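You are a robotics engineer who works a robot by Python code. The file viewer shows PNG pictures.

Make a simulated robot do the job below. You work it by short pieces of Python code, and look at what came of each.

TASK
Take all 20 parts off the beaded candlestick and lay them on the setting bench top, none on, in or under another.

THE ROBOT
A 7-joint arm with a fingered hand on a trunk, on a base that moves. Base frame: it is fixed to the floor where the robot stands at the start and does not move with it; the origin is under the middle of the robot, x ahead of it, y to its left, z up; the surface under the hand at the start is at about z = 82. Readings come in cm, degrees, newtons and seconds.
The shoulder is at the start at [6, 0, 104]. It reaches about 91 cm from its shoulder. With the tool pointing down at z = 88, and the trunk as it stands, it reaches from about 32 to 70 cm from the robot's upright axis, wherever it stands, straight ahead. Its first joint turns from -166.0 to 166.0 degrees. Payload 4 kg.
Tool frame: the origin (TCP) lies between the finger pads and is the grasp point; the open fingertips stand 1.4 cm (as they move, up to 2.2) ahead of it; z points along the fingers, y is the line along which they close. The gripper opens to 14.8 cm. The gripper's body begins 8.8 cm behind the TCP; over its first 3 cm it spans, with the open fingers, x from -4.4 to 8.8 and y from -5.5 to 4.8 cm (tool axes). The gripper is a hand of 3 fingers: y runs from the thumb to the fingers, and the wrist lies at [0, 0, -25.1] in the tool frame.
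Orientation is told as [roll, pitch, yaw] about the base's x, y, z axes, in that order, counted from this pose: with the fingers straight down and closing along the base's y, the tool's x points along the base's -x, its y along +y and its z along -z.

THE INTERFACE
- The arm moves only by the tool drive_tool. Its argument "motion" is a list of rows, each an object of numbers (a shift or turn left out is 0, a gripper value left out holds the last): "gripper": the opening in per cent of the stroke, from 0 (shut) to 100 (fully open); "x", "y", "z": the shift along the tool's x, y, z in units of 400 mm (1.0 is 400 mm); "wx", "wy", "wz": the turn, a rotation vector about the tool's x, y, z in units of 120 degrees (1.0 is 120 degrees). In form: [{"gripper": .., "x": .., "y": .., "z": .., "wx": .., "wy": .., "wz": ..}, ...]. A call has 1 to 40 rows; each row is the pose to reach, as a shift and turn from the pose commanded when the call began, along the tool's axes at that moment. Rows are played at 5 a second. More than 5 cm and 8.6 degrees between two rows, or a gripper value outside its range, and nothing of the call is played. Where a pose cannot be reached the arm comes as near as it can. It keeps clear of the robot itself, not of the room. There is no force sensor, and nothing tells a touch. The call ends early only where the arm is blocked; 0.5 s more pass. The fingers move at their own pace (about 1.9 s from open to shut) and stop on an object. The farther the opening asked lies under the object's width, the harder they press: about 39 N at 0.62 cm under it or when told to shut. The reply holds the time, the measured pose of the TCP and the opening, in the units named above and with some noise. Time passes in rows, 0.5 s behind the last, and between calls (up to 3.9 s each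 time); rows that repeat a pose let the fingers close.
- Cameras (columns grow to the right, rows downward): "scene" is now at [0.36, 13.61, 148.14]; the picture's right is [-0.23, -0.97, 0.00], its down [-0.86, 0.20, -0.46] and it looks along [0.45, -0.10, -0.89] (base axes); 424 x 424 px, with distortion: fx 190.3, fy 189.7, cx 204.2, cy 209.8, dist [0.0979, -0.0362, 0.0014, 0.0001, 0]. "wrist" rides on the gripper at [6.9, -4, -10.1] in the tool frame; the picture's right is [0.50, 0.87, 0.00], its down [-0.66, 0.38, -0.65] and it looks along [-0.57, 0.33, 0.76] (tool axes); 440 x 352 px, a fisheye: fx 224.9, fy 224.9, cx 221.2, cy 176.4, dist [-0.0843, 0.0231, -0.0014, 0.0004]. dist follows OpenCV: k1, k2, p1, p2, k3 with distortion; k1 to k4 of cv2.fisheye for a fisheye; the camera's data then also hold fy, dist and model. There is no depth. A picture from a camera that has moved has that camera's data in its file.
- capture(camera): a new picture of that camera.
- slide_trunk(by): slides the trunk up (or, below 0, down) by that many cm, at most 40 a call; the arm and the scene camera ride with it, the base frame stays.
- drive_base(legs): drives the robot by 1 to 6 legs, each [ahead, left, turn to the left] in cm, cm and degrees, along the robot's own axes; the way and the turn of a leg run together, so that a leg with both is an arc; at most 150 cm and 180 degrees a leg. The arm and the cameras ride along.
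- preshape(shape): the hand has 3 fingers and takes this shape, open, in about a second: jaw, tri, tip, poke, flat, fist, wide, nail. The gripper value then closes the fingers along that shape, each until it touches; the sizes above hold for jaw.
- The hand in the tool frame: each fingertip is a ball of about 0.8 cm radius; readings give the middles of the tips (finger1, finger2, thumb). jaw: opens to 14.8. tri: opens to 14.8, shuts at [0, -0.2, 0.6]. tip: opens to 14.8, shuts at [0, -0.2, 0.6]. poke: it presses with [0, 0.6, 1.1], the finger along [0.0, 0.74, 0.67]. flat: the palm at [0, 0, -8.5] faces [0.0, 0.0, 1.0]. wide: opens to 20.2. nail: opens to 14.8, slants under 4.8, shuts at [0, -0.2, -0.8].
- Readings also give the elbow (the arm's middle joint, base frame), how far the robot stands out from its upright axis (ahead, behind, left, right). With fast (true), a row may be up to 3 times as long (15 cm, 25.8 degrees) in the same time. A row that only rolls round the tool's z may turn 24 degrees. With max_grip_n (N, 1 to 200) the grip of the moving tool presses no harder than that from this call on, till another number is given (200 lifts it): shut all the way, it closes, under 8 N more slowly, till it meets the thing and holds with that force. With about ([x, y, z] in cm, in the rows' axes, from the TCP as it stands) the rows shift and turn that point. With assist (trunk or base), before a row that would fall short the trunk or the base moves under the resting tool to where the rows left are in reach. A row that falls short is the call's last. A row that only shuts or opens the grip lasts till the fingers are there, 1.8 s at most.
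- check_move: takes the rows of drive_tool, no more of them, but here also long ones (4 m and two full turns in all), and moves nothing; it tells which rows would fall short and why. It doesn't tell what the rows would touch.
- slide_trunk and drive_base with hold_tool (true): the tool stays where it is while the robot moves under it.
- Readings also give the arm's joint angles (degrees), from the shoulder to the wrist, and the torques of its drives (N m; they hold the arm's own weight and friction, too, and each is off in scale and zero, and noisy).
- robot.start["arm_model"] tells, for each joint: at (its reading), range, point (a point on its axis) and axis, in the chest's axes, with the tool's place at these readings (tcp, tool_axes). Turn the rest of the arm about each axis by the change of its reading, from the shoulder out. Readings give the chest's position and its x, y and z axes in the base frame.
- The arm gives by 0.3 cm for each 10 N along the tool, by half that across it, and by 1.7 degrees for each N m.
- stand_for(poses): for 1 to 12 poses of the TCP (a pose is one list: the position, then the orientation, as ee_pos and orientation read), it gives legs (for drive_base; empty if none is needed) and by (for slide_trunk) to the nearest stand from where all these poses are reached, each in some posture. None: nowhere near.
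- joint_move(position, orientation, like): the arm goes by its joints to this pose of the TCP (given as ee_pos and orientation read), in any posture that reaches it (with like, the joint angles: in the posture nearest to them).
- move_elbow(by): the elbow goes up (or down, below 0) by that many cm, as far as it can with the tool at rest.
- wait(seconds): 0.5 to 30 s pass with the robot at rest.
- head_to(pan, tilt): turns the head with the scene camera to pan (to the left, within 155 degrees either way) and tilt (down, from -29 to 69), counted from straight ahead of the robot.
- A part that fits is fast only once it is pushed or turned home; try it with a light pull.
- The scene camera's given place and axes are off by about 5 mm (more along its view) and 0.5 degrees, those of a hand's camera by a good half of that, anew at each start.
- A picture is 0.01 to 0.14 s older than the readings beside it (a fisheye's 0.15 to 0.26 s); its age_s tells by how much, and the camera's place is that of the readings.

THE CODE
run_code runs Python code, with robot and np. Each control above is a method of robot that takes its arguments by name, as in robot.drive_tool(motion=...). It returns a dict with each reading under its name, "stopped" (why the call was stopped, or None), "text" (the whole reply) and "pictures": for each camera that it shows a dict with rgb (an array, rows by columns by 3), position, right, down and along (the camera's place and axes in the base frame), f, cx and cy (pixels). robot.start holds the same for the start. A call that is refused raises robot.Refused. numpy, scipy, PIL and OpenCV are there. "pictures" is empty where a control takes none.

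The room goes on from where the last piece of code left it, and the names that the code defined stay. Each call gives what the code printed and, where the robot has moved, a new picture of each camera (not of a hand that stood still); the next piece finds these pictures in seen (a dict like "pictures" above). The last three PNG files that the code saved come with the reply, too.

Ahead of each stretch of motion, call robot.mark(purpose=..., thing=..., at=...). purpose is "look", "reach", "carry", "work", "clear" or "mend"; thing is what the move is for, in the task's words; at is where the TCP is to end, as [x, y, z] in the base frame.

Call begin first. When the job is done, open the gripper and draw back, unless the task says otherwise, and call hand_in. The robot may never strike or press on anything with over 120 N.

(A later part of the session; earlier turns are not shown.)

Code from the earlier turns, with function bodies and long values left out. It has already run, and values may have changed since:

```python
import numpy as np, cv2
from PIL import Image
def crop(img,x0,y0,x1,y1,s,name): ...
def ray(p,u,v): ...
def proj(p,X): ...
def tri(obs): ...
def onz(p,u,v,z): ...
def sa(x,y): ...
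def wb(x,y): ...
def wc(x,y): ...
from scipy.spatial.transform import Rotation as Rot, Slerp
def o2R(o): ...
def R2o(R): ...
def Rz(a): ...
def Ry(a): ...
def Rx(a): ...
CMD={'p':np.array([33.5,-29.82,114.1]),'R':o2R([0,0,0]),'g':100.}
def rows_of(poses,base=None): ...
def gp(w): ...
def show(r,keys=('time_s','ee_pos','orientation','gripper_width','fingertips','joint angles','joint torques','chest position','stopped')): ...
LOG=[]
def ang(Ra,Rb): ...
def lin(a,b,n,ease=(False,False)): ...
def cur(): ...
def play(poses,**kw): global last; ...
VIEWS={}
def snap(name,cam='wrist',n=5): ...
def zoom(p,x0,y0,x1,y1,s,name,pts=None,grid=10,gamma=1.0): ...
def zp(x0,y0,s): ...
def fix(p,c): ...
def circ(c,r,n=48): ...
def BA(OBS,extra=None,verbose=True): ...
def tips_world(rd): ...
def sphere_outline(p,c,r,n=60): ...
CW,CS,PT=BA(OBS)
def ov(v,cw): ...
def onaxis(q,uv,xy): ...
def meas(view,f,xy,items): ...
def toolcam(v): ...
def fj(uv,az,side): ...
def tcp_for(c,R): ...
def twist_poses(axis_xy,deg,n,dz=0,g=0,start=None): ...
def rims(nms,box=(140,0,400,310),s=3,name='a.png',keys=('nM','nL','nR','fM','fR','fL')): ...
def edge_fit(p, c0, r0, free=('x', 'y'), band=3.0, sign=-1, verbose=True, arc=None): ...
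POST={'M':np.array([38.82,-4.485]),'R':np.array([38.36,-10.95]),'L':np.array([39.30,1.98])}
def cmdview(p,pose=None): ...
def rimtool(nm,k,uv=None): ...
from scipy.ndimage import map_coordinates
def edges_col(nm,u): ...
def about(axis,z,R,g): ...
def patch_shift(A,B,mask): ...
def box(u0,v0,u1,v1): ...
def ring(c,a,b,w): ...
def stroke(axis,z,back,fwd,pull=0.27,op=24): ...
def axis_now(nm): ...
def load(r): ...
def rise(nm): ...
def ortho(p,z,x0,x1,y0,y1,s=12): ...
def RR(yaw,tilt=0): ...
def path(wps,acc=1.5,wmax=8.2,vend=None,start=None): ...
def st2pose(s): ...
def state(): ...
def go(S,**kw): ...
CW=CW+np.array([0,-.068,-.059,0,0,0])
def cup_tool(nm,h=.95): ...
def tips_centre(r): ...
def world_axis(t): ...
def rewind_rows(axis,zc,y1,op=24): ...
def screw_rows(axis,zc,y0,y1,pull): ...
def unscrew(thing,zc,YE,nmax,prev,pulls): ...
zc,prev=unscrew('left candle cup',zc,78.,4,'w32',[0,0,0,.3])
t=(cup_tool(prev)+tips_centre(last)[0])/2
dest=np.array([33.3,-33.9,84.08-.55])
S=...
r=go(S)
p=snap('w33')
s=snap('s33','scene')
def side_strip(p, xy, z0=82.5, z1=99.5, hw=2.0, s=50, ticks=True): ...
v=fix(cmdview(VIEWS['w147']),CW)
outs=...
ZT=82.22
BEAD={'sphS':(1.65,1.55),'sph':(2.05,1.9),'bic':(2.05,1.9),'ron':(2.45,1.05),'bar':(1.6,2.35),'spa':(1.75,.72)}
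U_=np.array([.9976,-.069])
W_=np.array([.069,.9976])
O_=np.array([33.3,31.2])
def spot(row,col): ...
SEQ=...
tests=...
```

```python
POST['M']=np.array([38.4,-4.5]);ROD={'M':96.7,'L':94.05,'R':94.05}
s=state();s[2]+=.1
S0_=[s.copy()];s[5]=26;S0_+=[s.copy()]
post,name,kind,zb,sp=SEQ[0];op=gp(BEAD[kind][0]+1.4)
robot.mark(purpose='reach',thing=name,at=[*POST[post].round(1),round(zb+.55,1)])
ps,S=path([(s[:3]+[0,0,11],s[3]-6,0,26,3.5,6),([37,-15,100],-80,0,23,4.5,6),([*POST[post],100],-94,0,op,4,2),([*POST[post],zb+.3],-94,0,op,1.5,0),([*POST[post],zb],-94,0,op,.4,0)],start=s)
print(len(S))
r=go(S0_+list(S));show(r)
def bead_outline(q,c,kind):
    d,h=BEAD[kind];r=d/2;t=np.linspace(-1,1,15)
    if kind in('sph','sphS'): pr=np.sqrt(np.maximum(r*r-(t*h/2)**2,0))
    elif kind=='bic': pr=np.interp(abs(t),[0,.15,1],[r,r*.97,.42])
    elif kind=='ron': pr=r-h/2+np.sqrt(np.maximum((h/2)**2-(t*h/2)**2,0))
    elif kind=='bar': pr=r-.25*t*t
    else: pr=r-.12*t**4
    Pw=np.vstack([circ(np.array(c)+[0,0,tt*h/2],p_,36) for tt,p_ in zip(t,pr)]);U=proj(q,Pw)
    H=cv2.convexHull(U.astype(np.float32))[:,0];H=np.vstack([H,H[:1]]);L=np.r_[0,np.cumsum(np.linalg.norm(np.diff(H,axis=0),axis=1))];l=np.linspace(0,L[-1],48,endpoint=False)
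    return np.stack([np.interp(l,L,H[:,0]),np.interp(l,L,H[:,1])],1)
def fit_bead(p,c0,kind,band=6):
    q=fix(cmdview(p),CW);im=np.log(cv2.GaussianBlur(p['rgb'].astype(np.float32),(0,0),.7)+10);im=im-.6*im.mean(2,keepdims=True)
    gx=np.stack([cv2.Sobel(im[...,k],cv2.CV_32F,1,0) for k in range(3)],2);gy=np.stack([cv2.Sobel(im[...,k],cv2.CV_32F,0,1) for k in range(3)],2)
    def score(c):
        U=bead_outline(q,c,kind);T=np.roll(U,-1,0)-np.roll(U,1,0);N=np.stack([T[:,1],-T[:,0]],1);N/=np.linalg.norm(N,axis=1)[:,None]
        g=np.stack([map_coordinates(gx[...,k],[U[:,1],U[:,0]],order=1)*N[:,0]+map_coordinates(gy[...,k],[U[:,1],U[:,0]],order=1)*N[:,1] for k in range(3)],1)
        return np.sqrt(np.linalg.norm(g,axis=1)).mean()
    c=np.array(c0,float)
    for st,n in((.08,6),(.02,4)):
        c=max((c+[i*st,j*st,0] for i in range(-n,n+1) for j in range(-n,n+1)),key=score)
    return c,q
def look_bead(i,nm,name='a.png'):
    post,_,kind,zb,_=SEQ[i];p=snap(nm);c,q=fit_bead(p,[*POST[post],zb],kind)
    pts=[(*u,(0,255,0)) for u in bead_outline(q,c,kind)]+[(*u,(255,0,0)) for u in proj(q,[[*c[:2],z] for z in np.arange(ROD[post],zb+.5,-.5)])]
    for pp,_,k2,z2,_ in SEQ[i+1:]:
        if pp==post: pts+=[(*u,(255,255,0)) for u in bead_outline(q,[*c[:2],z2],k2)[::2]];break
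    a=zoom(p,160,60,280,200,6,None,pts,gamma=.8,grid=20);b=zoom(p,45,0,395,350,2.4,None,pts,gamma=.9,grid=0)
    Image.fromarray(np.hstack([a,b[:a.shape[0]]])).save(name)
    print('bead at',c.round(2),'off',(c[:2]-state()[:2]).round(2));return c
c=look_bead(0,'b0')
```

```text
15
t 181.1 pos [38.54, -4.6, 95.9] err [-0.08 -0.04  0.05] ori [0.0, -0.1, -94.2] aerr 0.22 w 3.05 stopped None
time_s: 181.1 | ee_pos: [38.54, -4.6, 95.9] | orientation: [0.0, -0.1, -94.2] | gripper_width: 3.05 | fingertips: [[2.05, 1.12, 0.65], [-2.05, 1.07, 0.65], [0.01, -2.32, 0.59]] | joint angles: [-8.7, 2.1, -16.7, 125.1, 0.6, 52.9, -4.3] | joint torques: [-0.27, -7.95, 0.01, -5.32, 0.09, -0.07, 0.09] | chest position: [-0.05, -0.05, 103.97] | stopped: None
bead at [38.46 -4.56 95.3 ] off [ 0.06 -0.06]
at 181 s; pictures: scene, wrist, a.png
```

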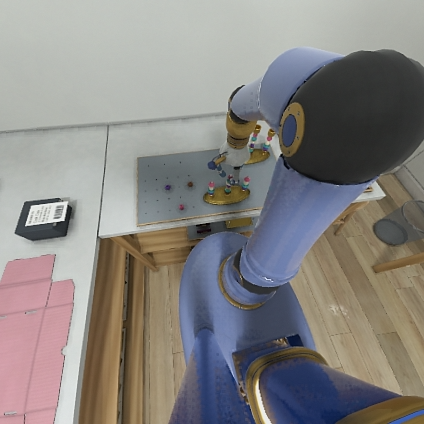

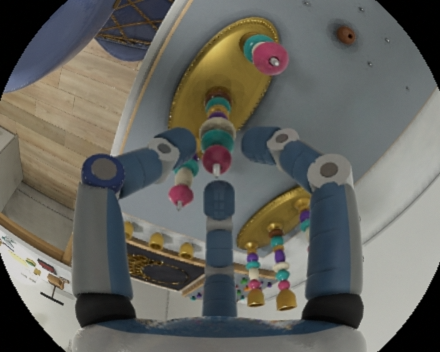

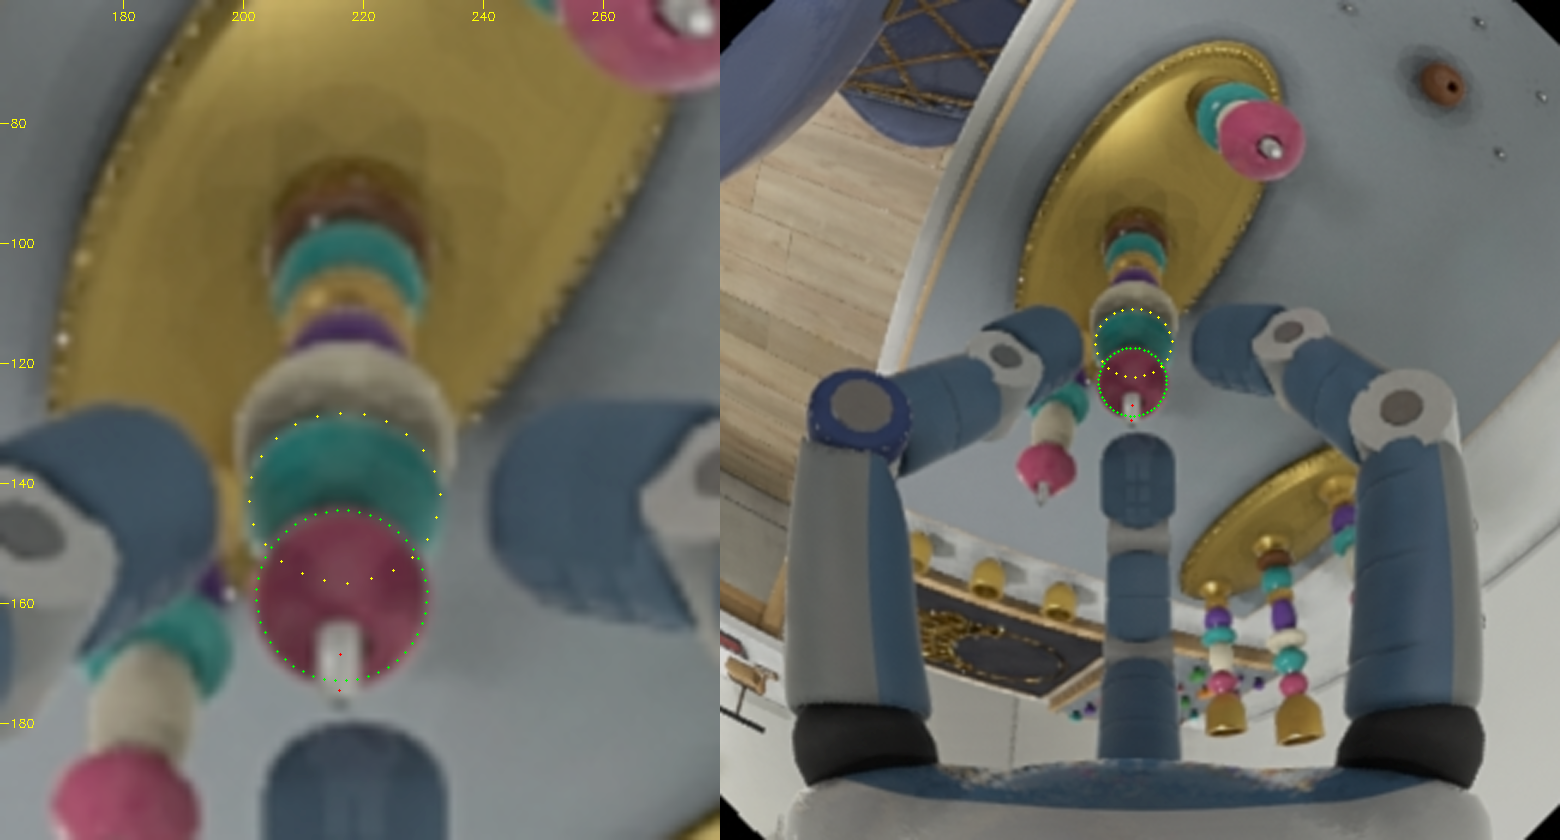

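```python
AM=robot.start['arm_model']
def fk(q):
    T=np.eye(4);pts=[];axs=[]
    for j in range(7):
        p=np.array(AM['point'][j]);a=np.array(AM['axis'][j]);a=a/np.linalg.norm(a)
        pts.append(T[:3,:3]@p+T[:3,3]);axs.append(T[:3,:3]@a)
        Rj=Rot.from_rotvec(a*(q[j]-AM['at'][j]),degrees=True).as_matrix();M=np.eye(4);M[:3,:3]=Rj;M[:3,3]=p-Rj@p;T=T@M
    return np.array(pts),np.array(axs),T[:3,:3]@np.array(AM['tcp'])+T[:3,3]
def lever(q,j):
    pts,axs,tcp=fk(q);return [np.cross(x-pts[j],[0,0,1.])@axs[j]/100 for x in(pts[3],pts[5],tcp)]
free=[robot.start]+[l for l in LOG if l['time_s'] in(1.7,3.9,5.2,26.1,75.8,79.5,83.7,132.3,181.1)]
def gfit():
    global G2,G4
    A=np.array([[lever(l['joint angles'],1)[0],lever(l['joint angles'],1)[1],1] for l in free]);b=np.array([l['joint torques'][1] for l in free]);G2=np.linalg.lstsq(A,b,rcond=None)[0];e2=A@G2-b
    A=np.array([[lever(l['joint angles'],3)[1],1] for l in free]);b=np.array([l['joint torques'][3] for l in free]);G4=np.linalg.lstsq(A,b,rcond=None)[0]
    print(G2.round(1),e2.std().round(2),G4.round(1),(A@G4-b).std().round(2))
gfit()
def press(r):
    q=r['joint angles'];l2=lever(q,1);l4=lever(q,3);T=r['joint torques']
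    return round(-(T[1]-G2@[l2[0],l2[1],1])/l2[2],1),round(-(T[3]-G4@[l4[1],1])/l4[2],1)
print([(l['time_s'],press(l)) for l in LOG if l['time_s'] in(76.6,77.0,126.9,176.4,12.2)])
UP={'sphS':.14,'sph':.05,'bic':.03,'ron':.15,'bar':.15,'spa':.2}   # grip above the bead's middle
PY=-79
def carry(i,c,dzp=0.,force=6):
    post,name,kind,zb,sp=SEQ[i];h=BEAD[kind][1];zg=zb+UP[kind];s=state();xy=c[:2]
    zp=ZT+max(h/2+UP[kind],.84)+dzp;d=spot(*sp)
    zoff=ROD[post]+h/2+UP[kind]+.6          # clear of its own rod
    ztop=max(zoff+1.2,99.3 if post=='R' else 0,96.8)
    S0_=[np.r_[xy,zg,s[3],0,s[5]],np.r_[xy,zg,s[3],0,0],np.r_[xy,zg,s[3],0,0]]
    y1=6. if post!='L' else 8.
    f=(y1-xy[1])/(d[1]-xy[1])
    ps,S=path([([*xy,ztop],s[3],0,0,1.7,min(ztop-zoff,2.)),([*(xy+(d-xy)*f),ztop-.5],s[3]+(PY-s[3])*f,0,0,4.6,3),([*d,zp+6.5],PY,0,0,4.7,4),([*d,zp+.9],PY,0,0,2.2,0),([*d,zp],PY,0,0,.45,0)],vend=.12,start=S0_[-1])
    robot.mark(purpose='carry',thing=name,at=[*d.round(1),round(zp+.55,1)])
    r=go(S0_+list(S),max_grip_n=force);print('rows',len(S)+3,'press',press(r),'tips',r['fingertips'],'q',r['joint angles']);return r
def look_place(i,nm,name='a.png'):
    p=snap(nm);q=fix(cmdview(p),CW);kind=SEQ[i][2];s=state()
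    pts=[(*u,(0,255,0)) for u in bead_outline(q,[*s[:2],s[2]-UP[kind]],kind)[::2]]
    a=zoom(p,160,90,280,210,7,None,pts,gamma=.9,grid=20);b=zoom(p,0,0,440,350,2.4,None,None,gamma=1,grid=0)
    Image.fromarray(np.hstack([a,b[:a.shape[0]]])).save(name)
r=carry(0,c);look_place(0,'p0')
```

```text
[30.  20.   0.1] 0.35 [20.9  0.4] 0.23
[(12.2, (np.float64(-13.4), np.float64(-13.1))), (76.6, (np.float64(-0.4), np.float64(2.2))), (77.0, (np.float64(8.4), np.float64(5.8))), (126.9, (np.float64(8.1), np.float64(8.8))), (176.4, (np.float64(3.3), np.float64(3.9)))]
t 186.0 pos [55.87, 33.02, 83.56] err [-0.12  0.16 -0.12] ori [0.0, -0.1, -78.8] aerr 0.22 w 0.0 stopped None
rows 20 press (np.float64(0.3), np.float64(1.4)) tips [[0.48, 0.28, 0.68], [-0.64, 0.33, 0.6], [0.06, -0.78, 0.67]] q [-35.1, 54.5, -3.2, 63.6, 2.9, 62.0, 20.8]
at 186 s; pictures: scene, wrist, a.png
```

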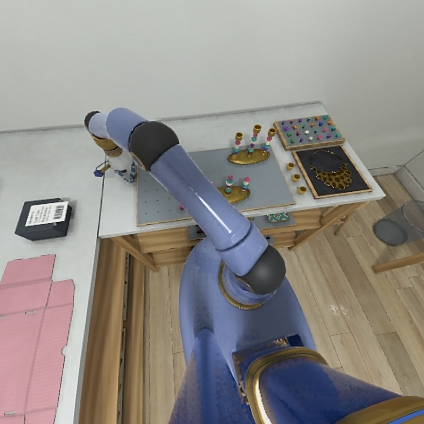

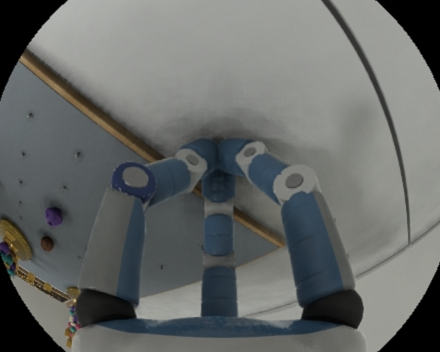

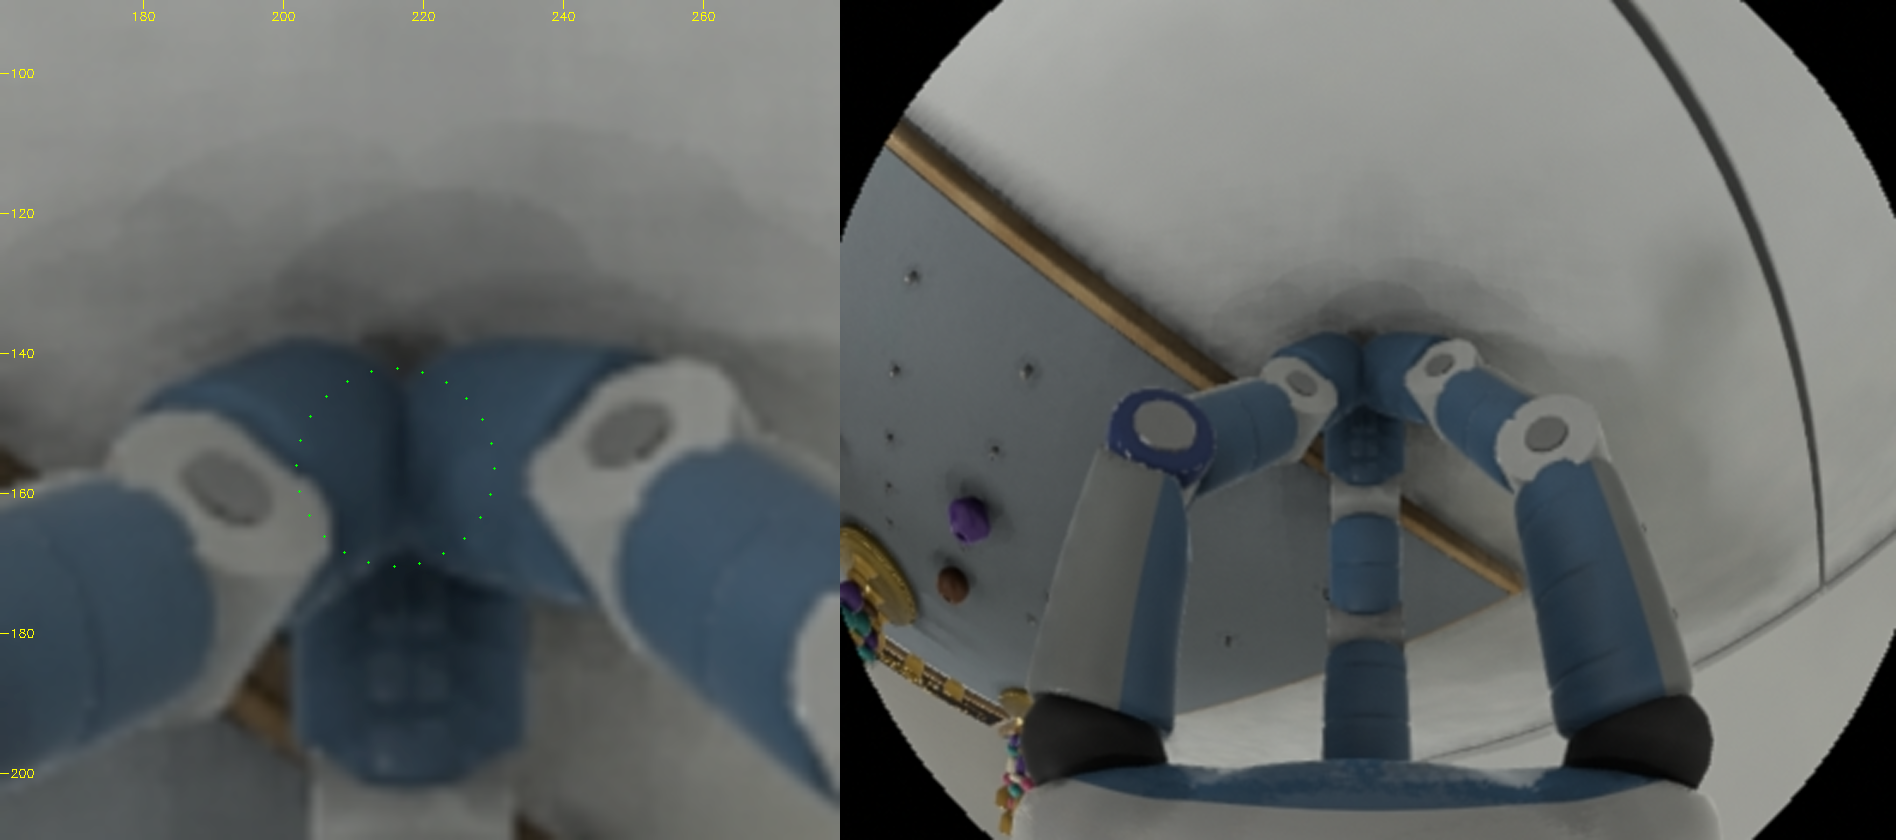

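```python
s=snap('s40','scene',n=8)
a=zoom(VIEWS['s33'],195,160,265,210,11,None);b=zoom(s,195,160,265,210,11,None)
Image.fromarray(np.hstack([a,b])).save('a.png')
zoom(s,85,110,325,245,5,'b.png',grid=20)
zoom(VIEWS['p0'],0,190,110,350,6,'c.png',grid=20,gamma=.7)
```

```text
at 186 s; pictures: a.png, b.png, c.png
```

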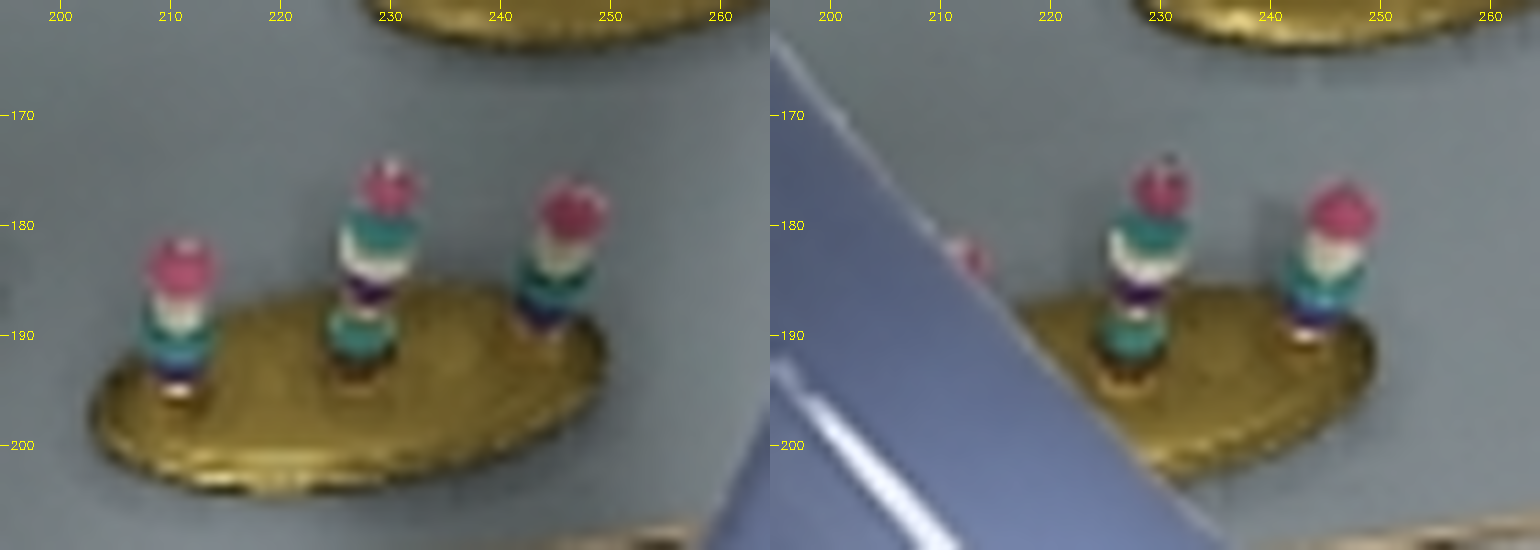

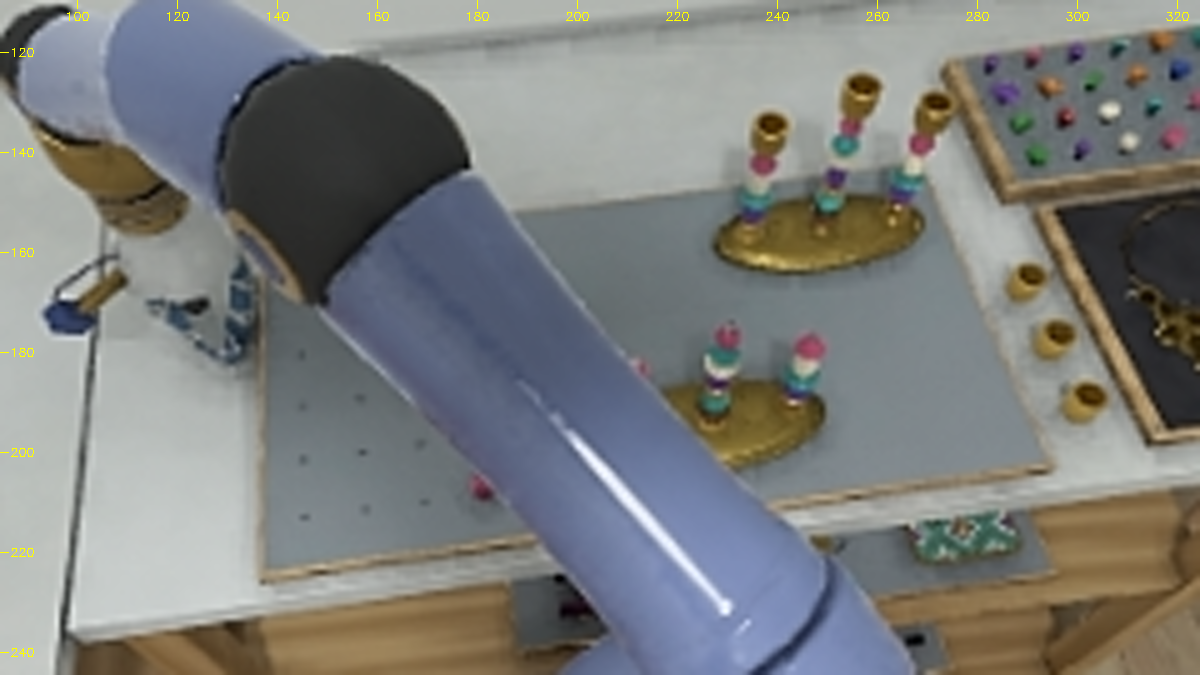

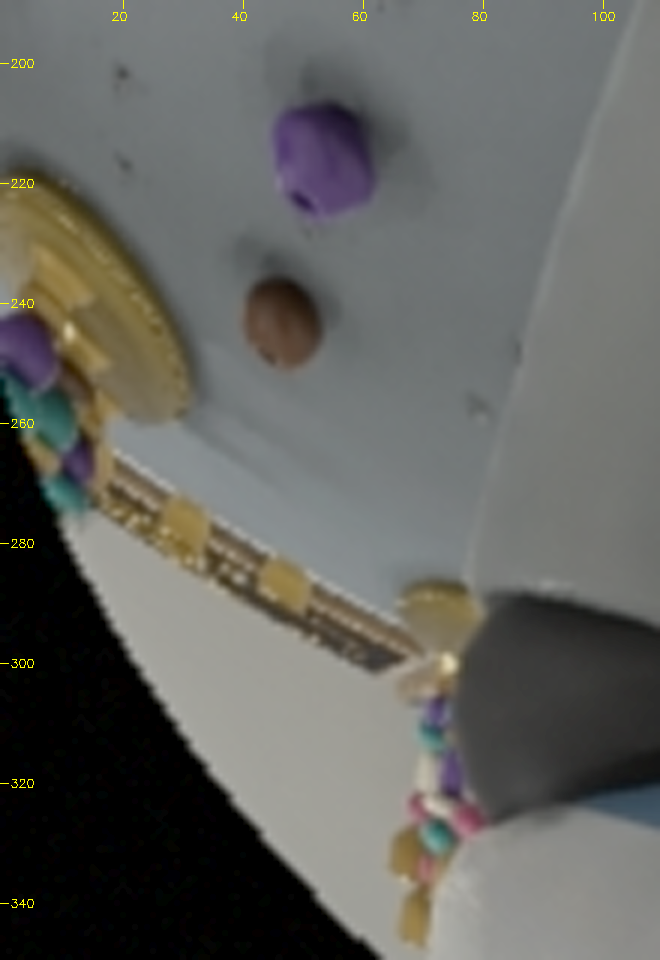

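```python
def reach(i,release=None,zg=None,purpose='reach'):
    post,name,kind,zb,sp=SEQ[i];op=gp(BEAD[kind][0]+1.3);s=state();xy=POST[post];zg=zb+UP[kind] if zg is None else zg
    S0_=[]
    if release is not None:
        s[5]=gp(release);S0_=[s.copy(),s.copy()]
    ztop={'L':96.6,'M':99.2,'R':99.4}[post];f=(s[1]-10)/(s[1]-xy[1])
    ps,S=path([(s[:3]+[0,0,7.5],s[3],0,s[5],2.6,4.2),([*(s[:2]+(xy-s[:2])*f),ztop],s[3]+(-94-s[3])*f,0,op,4.7,4),([*xy,ztop],-94,0,op,4.6,1.6),([*xy,zg+.4],-94,0,op,1.9,0),([*xy,zg],-94,0,op,.4,0)],start=s,vend=.15)
    robot.mark(purpose=purpose,thing=name,at=[*xy.round(1),round(zg+.55,1)])
    r=go(S0_+list(S));print('rows',len(S)+len(S0_));return r
POST['M']=c[:2].copy()
r=reach(0,zg=95.22,purpose='mend');c=look_bead(0,'b0b')
```

```text
t 189.6 pos [38.57, -4.38, 95.75] err [-0.11  0.24 -0.02] ori [-0.1, -0.1, -93.9] aerr 0.17 w 2.88 stopped None
rows 16
bead at [38.34 -4.52 95.3 ] off [-0.12  0.04]
at 190 s; pictures: scene, wrist, a.png
```

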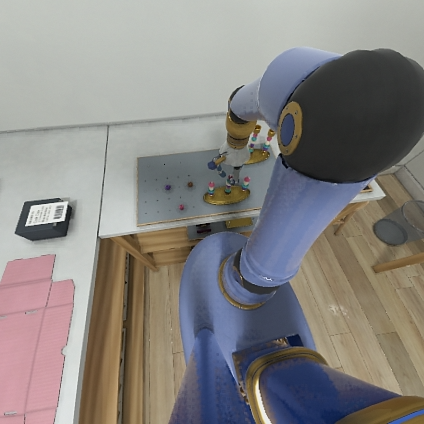

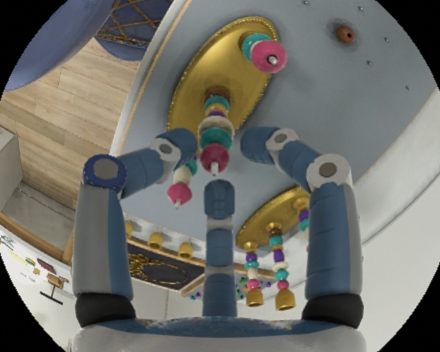

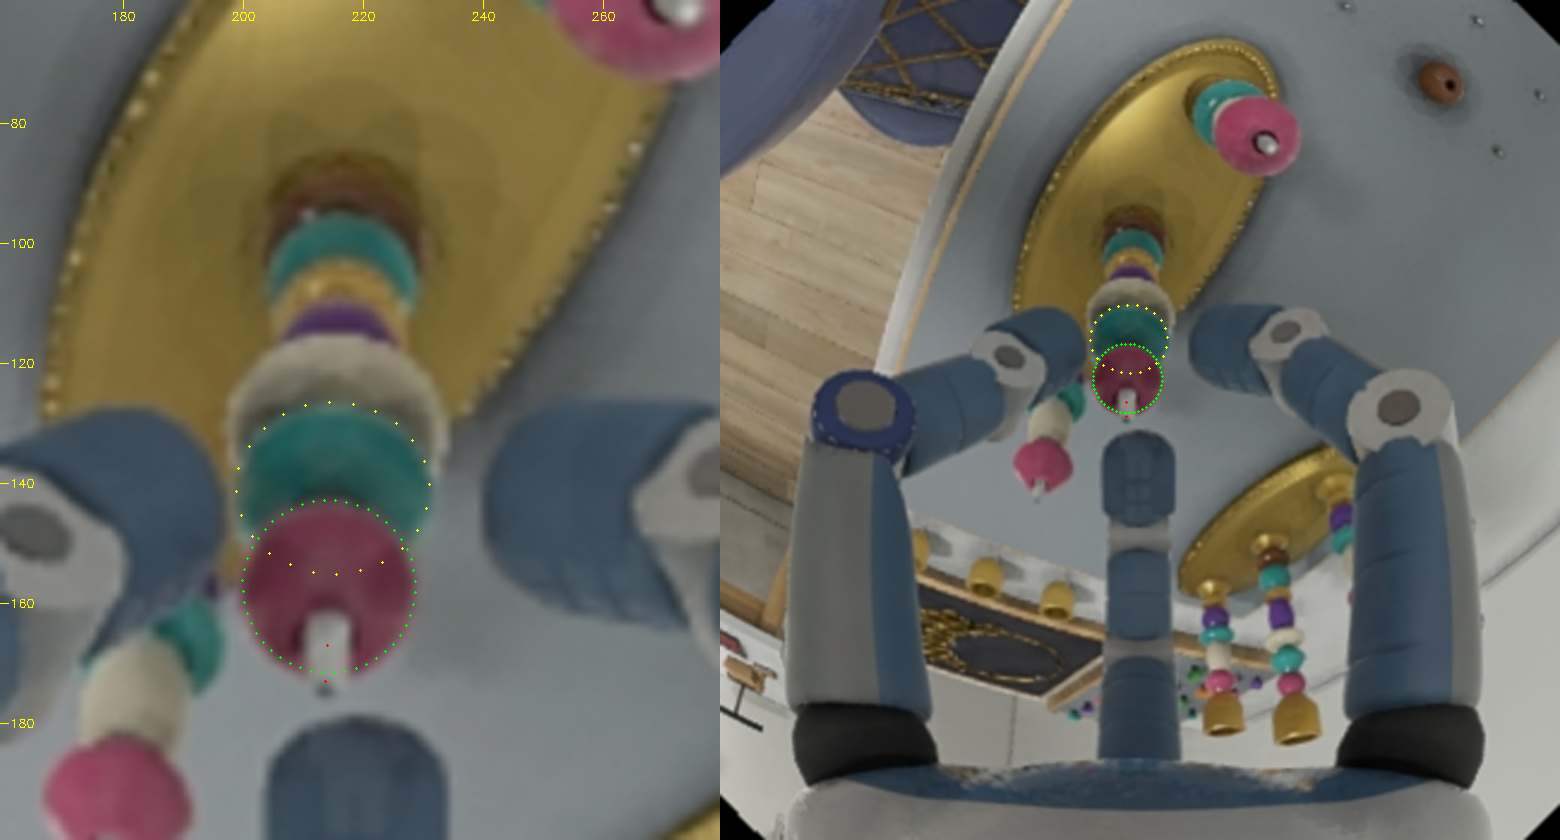

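```python
s=state();s[5]=0
r=go([s],max_grip_n=8);show(r)
p=snap('g0');q=fix(cmdview(p),CW)
pts=[(*u,(0,255,0)) for u in bead_outline(q,c,'sphS')[::2]]
for t in r['fingertips']: pts+=[(*u,(255,0,0)) for u in sphere_outline(q,CMD['p']+CMD['R']@np.array(t),.8,30)]
zoom(p,160,100,280,210,9,'a.png',pts,gamma=.7)
```

```text
t 191.1 pos [38.55, -4.37, 95.76] err [-0.13  0.25 -0.01] ori [-0.1, -0.2, -93.9] aerr 0.24 w 1.19 stopped None
time_s: 191.1 | ee_pos: [38.55, -4.37, 95.76] | orientation: [-0.1, -0.2, -93.9] | gripper_width: 1.19 | fingertips: [[1.1, 0.61, 0.62], [-1.25, 0.77, 0.57], [0.02, -1.54, 0.57]] | joint angles: [-10.0, 2.3, -18.0, 125.0, 0.7, 52.8, -4.5] | joint torques: [0.02, -7.59, -0.42, -6.24, 0.07, -0.31, 0.05] | chest position: [-0.06, -0.05, 104.02] | stopped: None
at 191 s; pictures: scene, wrist, a.png
```

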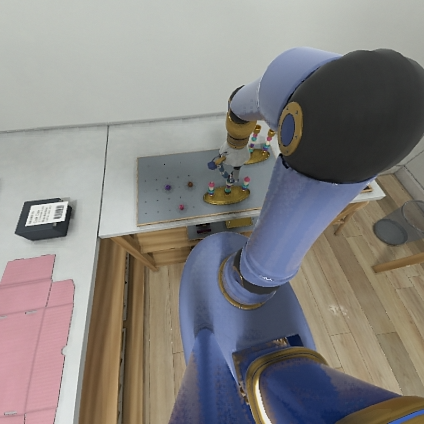

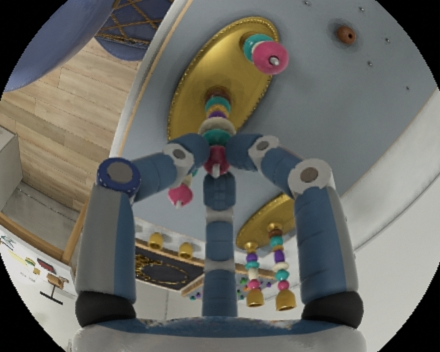

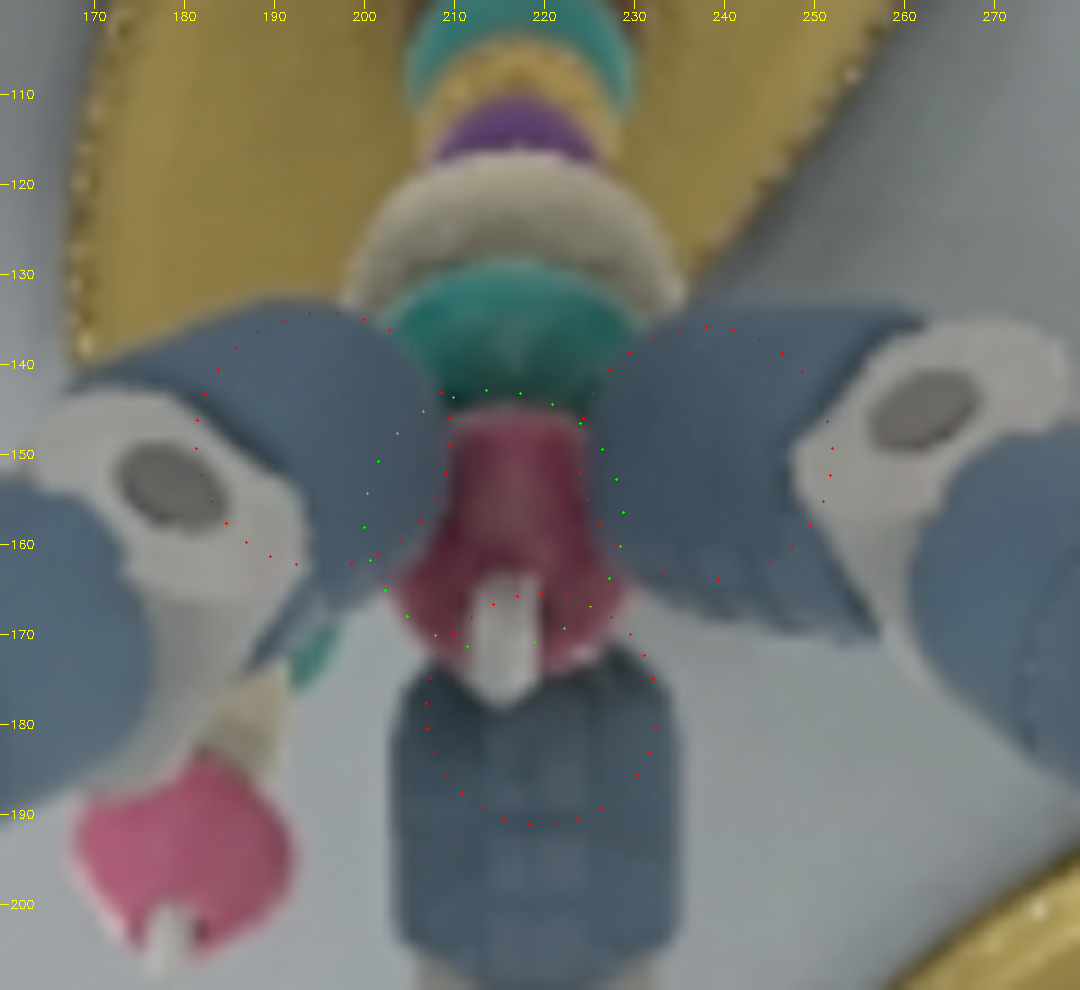

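```python
s=state()
robot.mark(purpose='carry',thing='pink ball bead',at=[*spot(5,'A').round(1),83.6])
S=[s+np.array([0,0,d,0,0,0]) for d in(.25,.7,1.3,2.0,2.7)]
r=go(S);show(r);print(press(r))
p=snap('g1');zoom(p,160,100,280,210,9,'a.png',None,gamma=.7)
```

```text
t 192.6 pos [38.56, -4.61, 98.48] err [-0.12  0.01  0.01] ori [0.0, -0.2, -93.9] aerr 0.22 w 1.16 stopped None
time_s: 192.6 | ee_pos: [38.56, -4.61, 98.48] | orientation: [0.0, -0.2, -93.9] | gripper_width: 1.16 | fingertips: [[1.1, 0.61, 0.62], [-1.09, 0.72, 0.48], [0.02, -1.54, 0.57]] | joint angles: [-10.0, -0.1, -17.8, 122.3, -0.2, 57.9, -3.7] | joint torques: [0.01, -6.78, -0.25, -5.49, 0.02, -0.07, 0.03] | chest position: [-0.04, -0.05, 104.02] | stopped: None
(np.float64(1.5), np.float64(0.7))
at 193 s; pictures: scene, wrist, a.png
```

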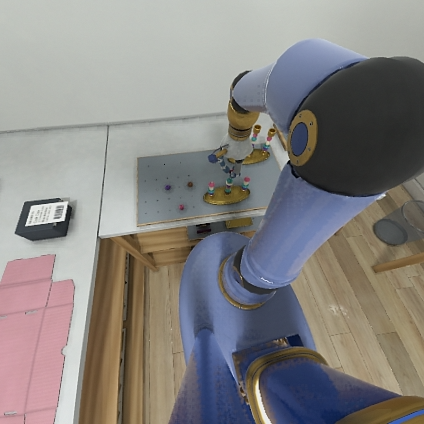

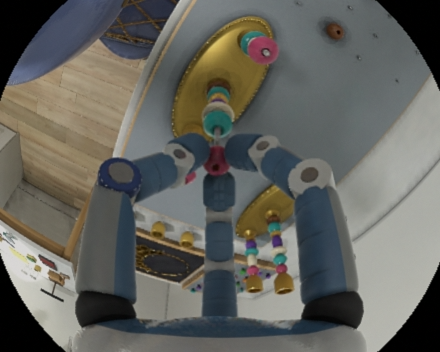

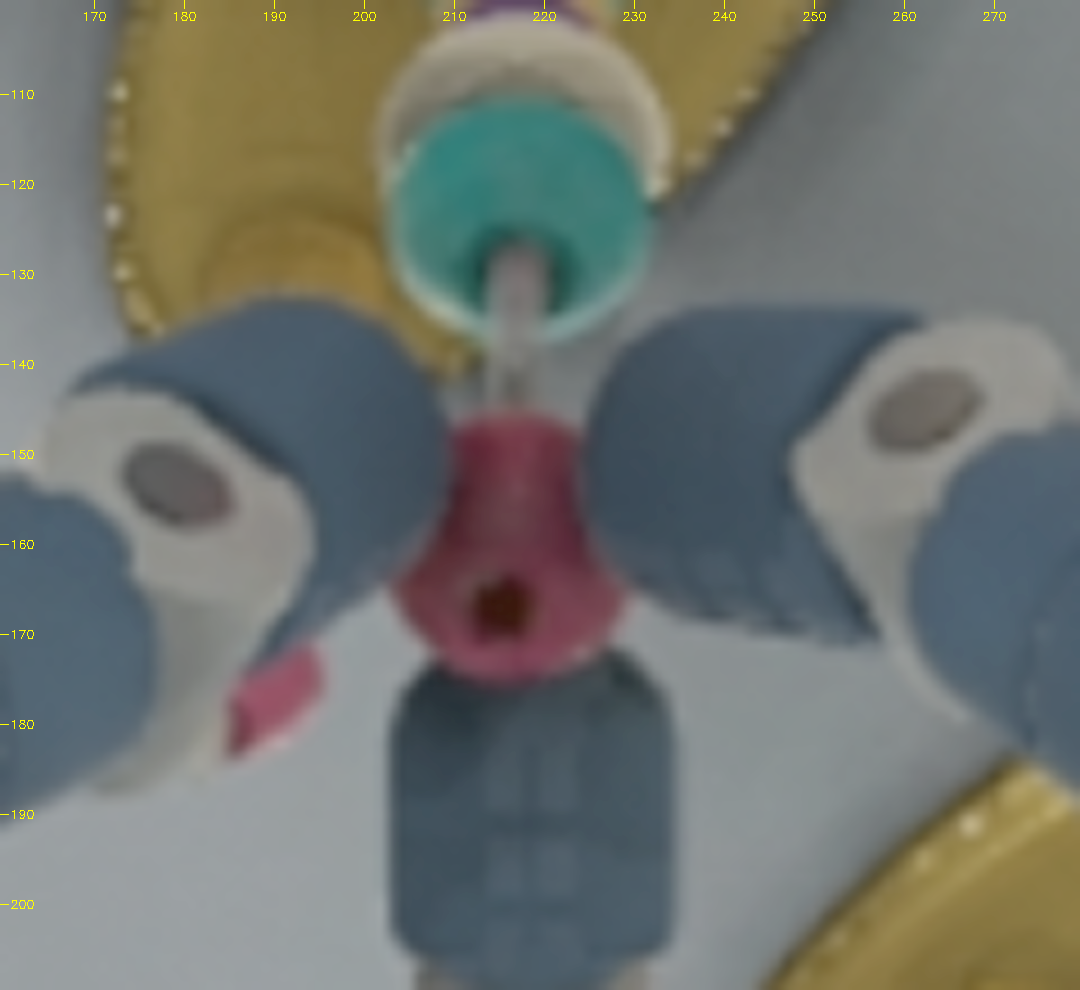

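```python
def carry(i,up,dzp=0.):
    post,name,kind,zb,sp=SEQ[i];h=BEAD[kind][1];s=state();xy=s[:2]
    zp=ZT+max(h/2+up,.78)+dzp;d=spot(*sp)
    zoff=ROD[post]+h/2+up+.5          # clear of its own rod
    ztop=max(zoff+1.2,99.3 if post=='R' else 0,96.8)
    y1=6. if post!='L' else 8.
    f=(y1-xy[1])/(d[1]-xy[1])
    w=[([*(xy+(d-xy)*f),ztop-.5],s[3]+(PY-s[3])*f,0,0,4.6,3),([*d,zp+6.5],PY,0,0,4.7,4),([*d,zp+.9],PY,0,0,2.2,0),([*d,zp],PY,0,0,.45,0)]
    if s[2]<zoff-.01: w=[([*xy,s[2]+.7],s[3],0,0,.6,0),([*xy,ztop],s[3],0,0,1.7,min(ztop-zoff,2.))]+w
    ps,S=path(w,vend=.12)
    robot.mark(purpose='carry',thing=name,at=[*d.round(1),round(zp+.55,1)])
    r=go(list(S)+[S[-1]]);print('rows',len(S)+1,'press',press(r),'tips',r['fingertips'],'q',r['joint angles']);return r
UP['sphS']=-.08
r=carry(0,-.08);look_place(0,'p0')
```

```text
t 196.1 pos [55.82, 32.82, 83.68] err [-0.17 -0.04  0.13] ori [0.2, 0.1, -78.8] aerr 0.3 w 1.22 stopped None
rows 17 press (np.float64(1.5), np.float64(2.1)) tips [[1.1, 0.61, 0.62], [-1.34, 0.53, 0.59], [0.02, -1.54, 0.57]] q [-35.1, 54.1, -3.3, 64.2, 3.1, 61.5, 20.5]
at 196 s; pictures: scene, wrist, a.png
```

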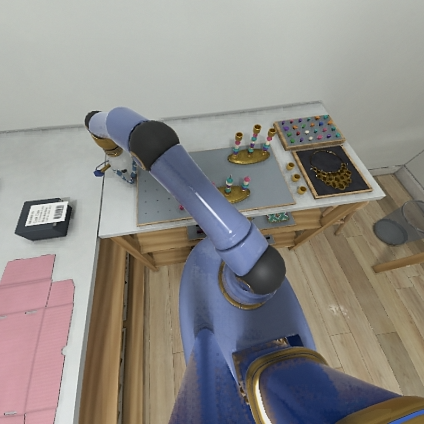

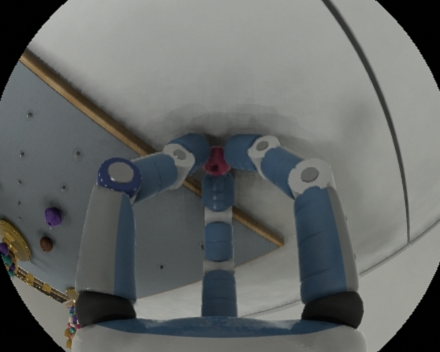

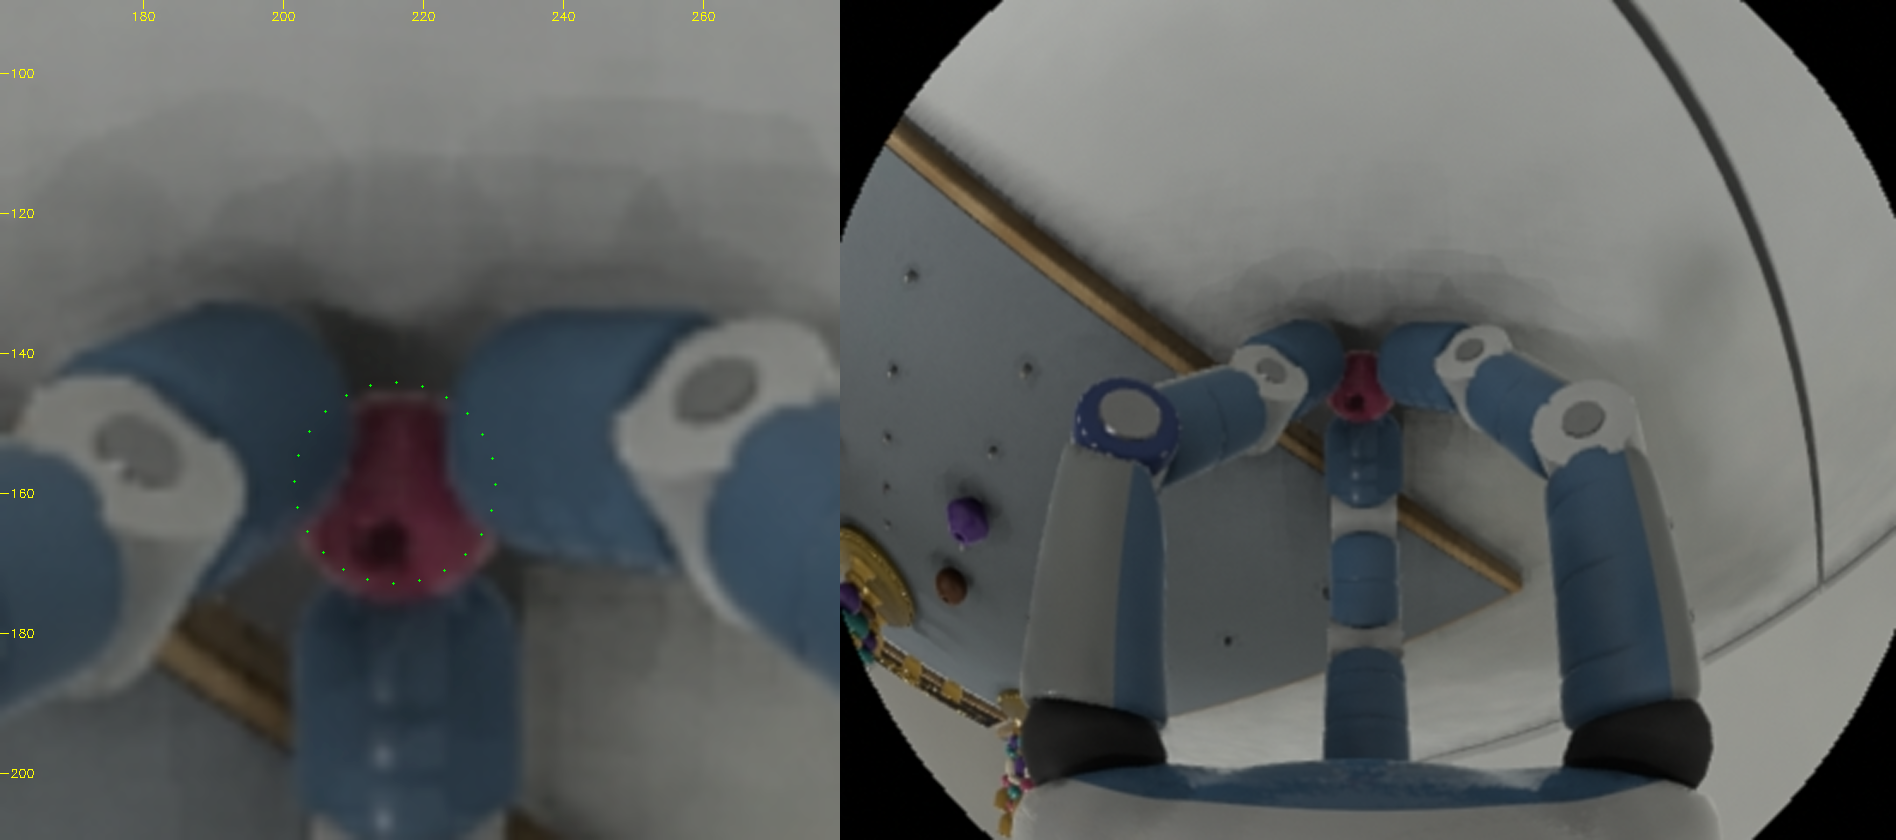

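```python
s=state();s[5]=gp(2.4)
robot.mark(purpose='clear',thing='pink ball bead',at=(s[:3]+[0,0,.55]).round(1).tolist())
r=go([s]);show(r)
look_place(0,'r0')
```

```text
t 197.4 pos [55.84, 32.8, 83.63] err [-0.15 -0.06  0.08] ori [0.2, 0.1, -78.8] aerr 0.3 w 2.47 stopped None
time_s: 197.4 | ee_pos: [55.84, 32.8, 83.63] | orientation: [0.2, 0.1, -78.8] | gripper_width: 2.47 | fingertips: [[1.79, 1.07, 0.57], [-1.69, 0.85, 0.55], [0.02, -2.05, 0.55]] | joint angles: [-35.1, 54.1, -3.3, 64.3, 3.1, 61.4, 20.5] | joint torques: [-0.28, -20.56, -0.42, -5.86, 0.05, -0.02, 0.05] | chest position: [-0.04, -0.04, 103.97] | stopped: None
at 197 s; pictures: scene, wrist, a.png
```

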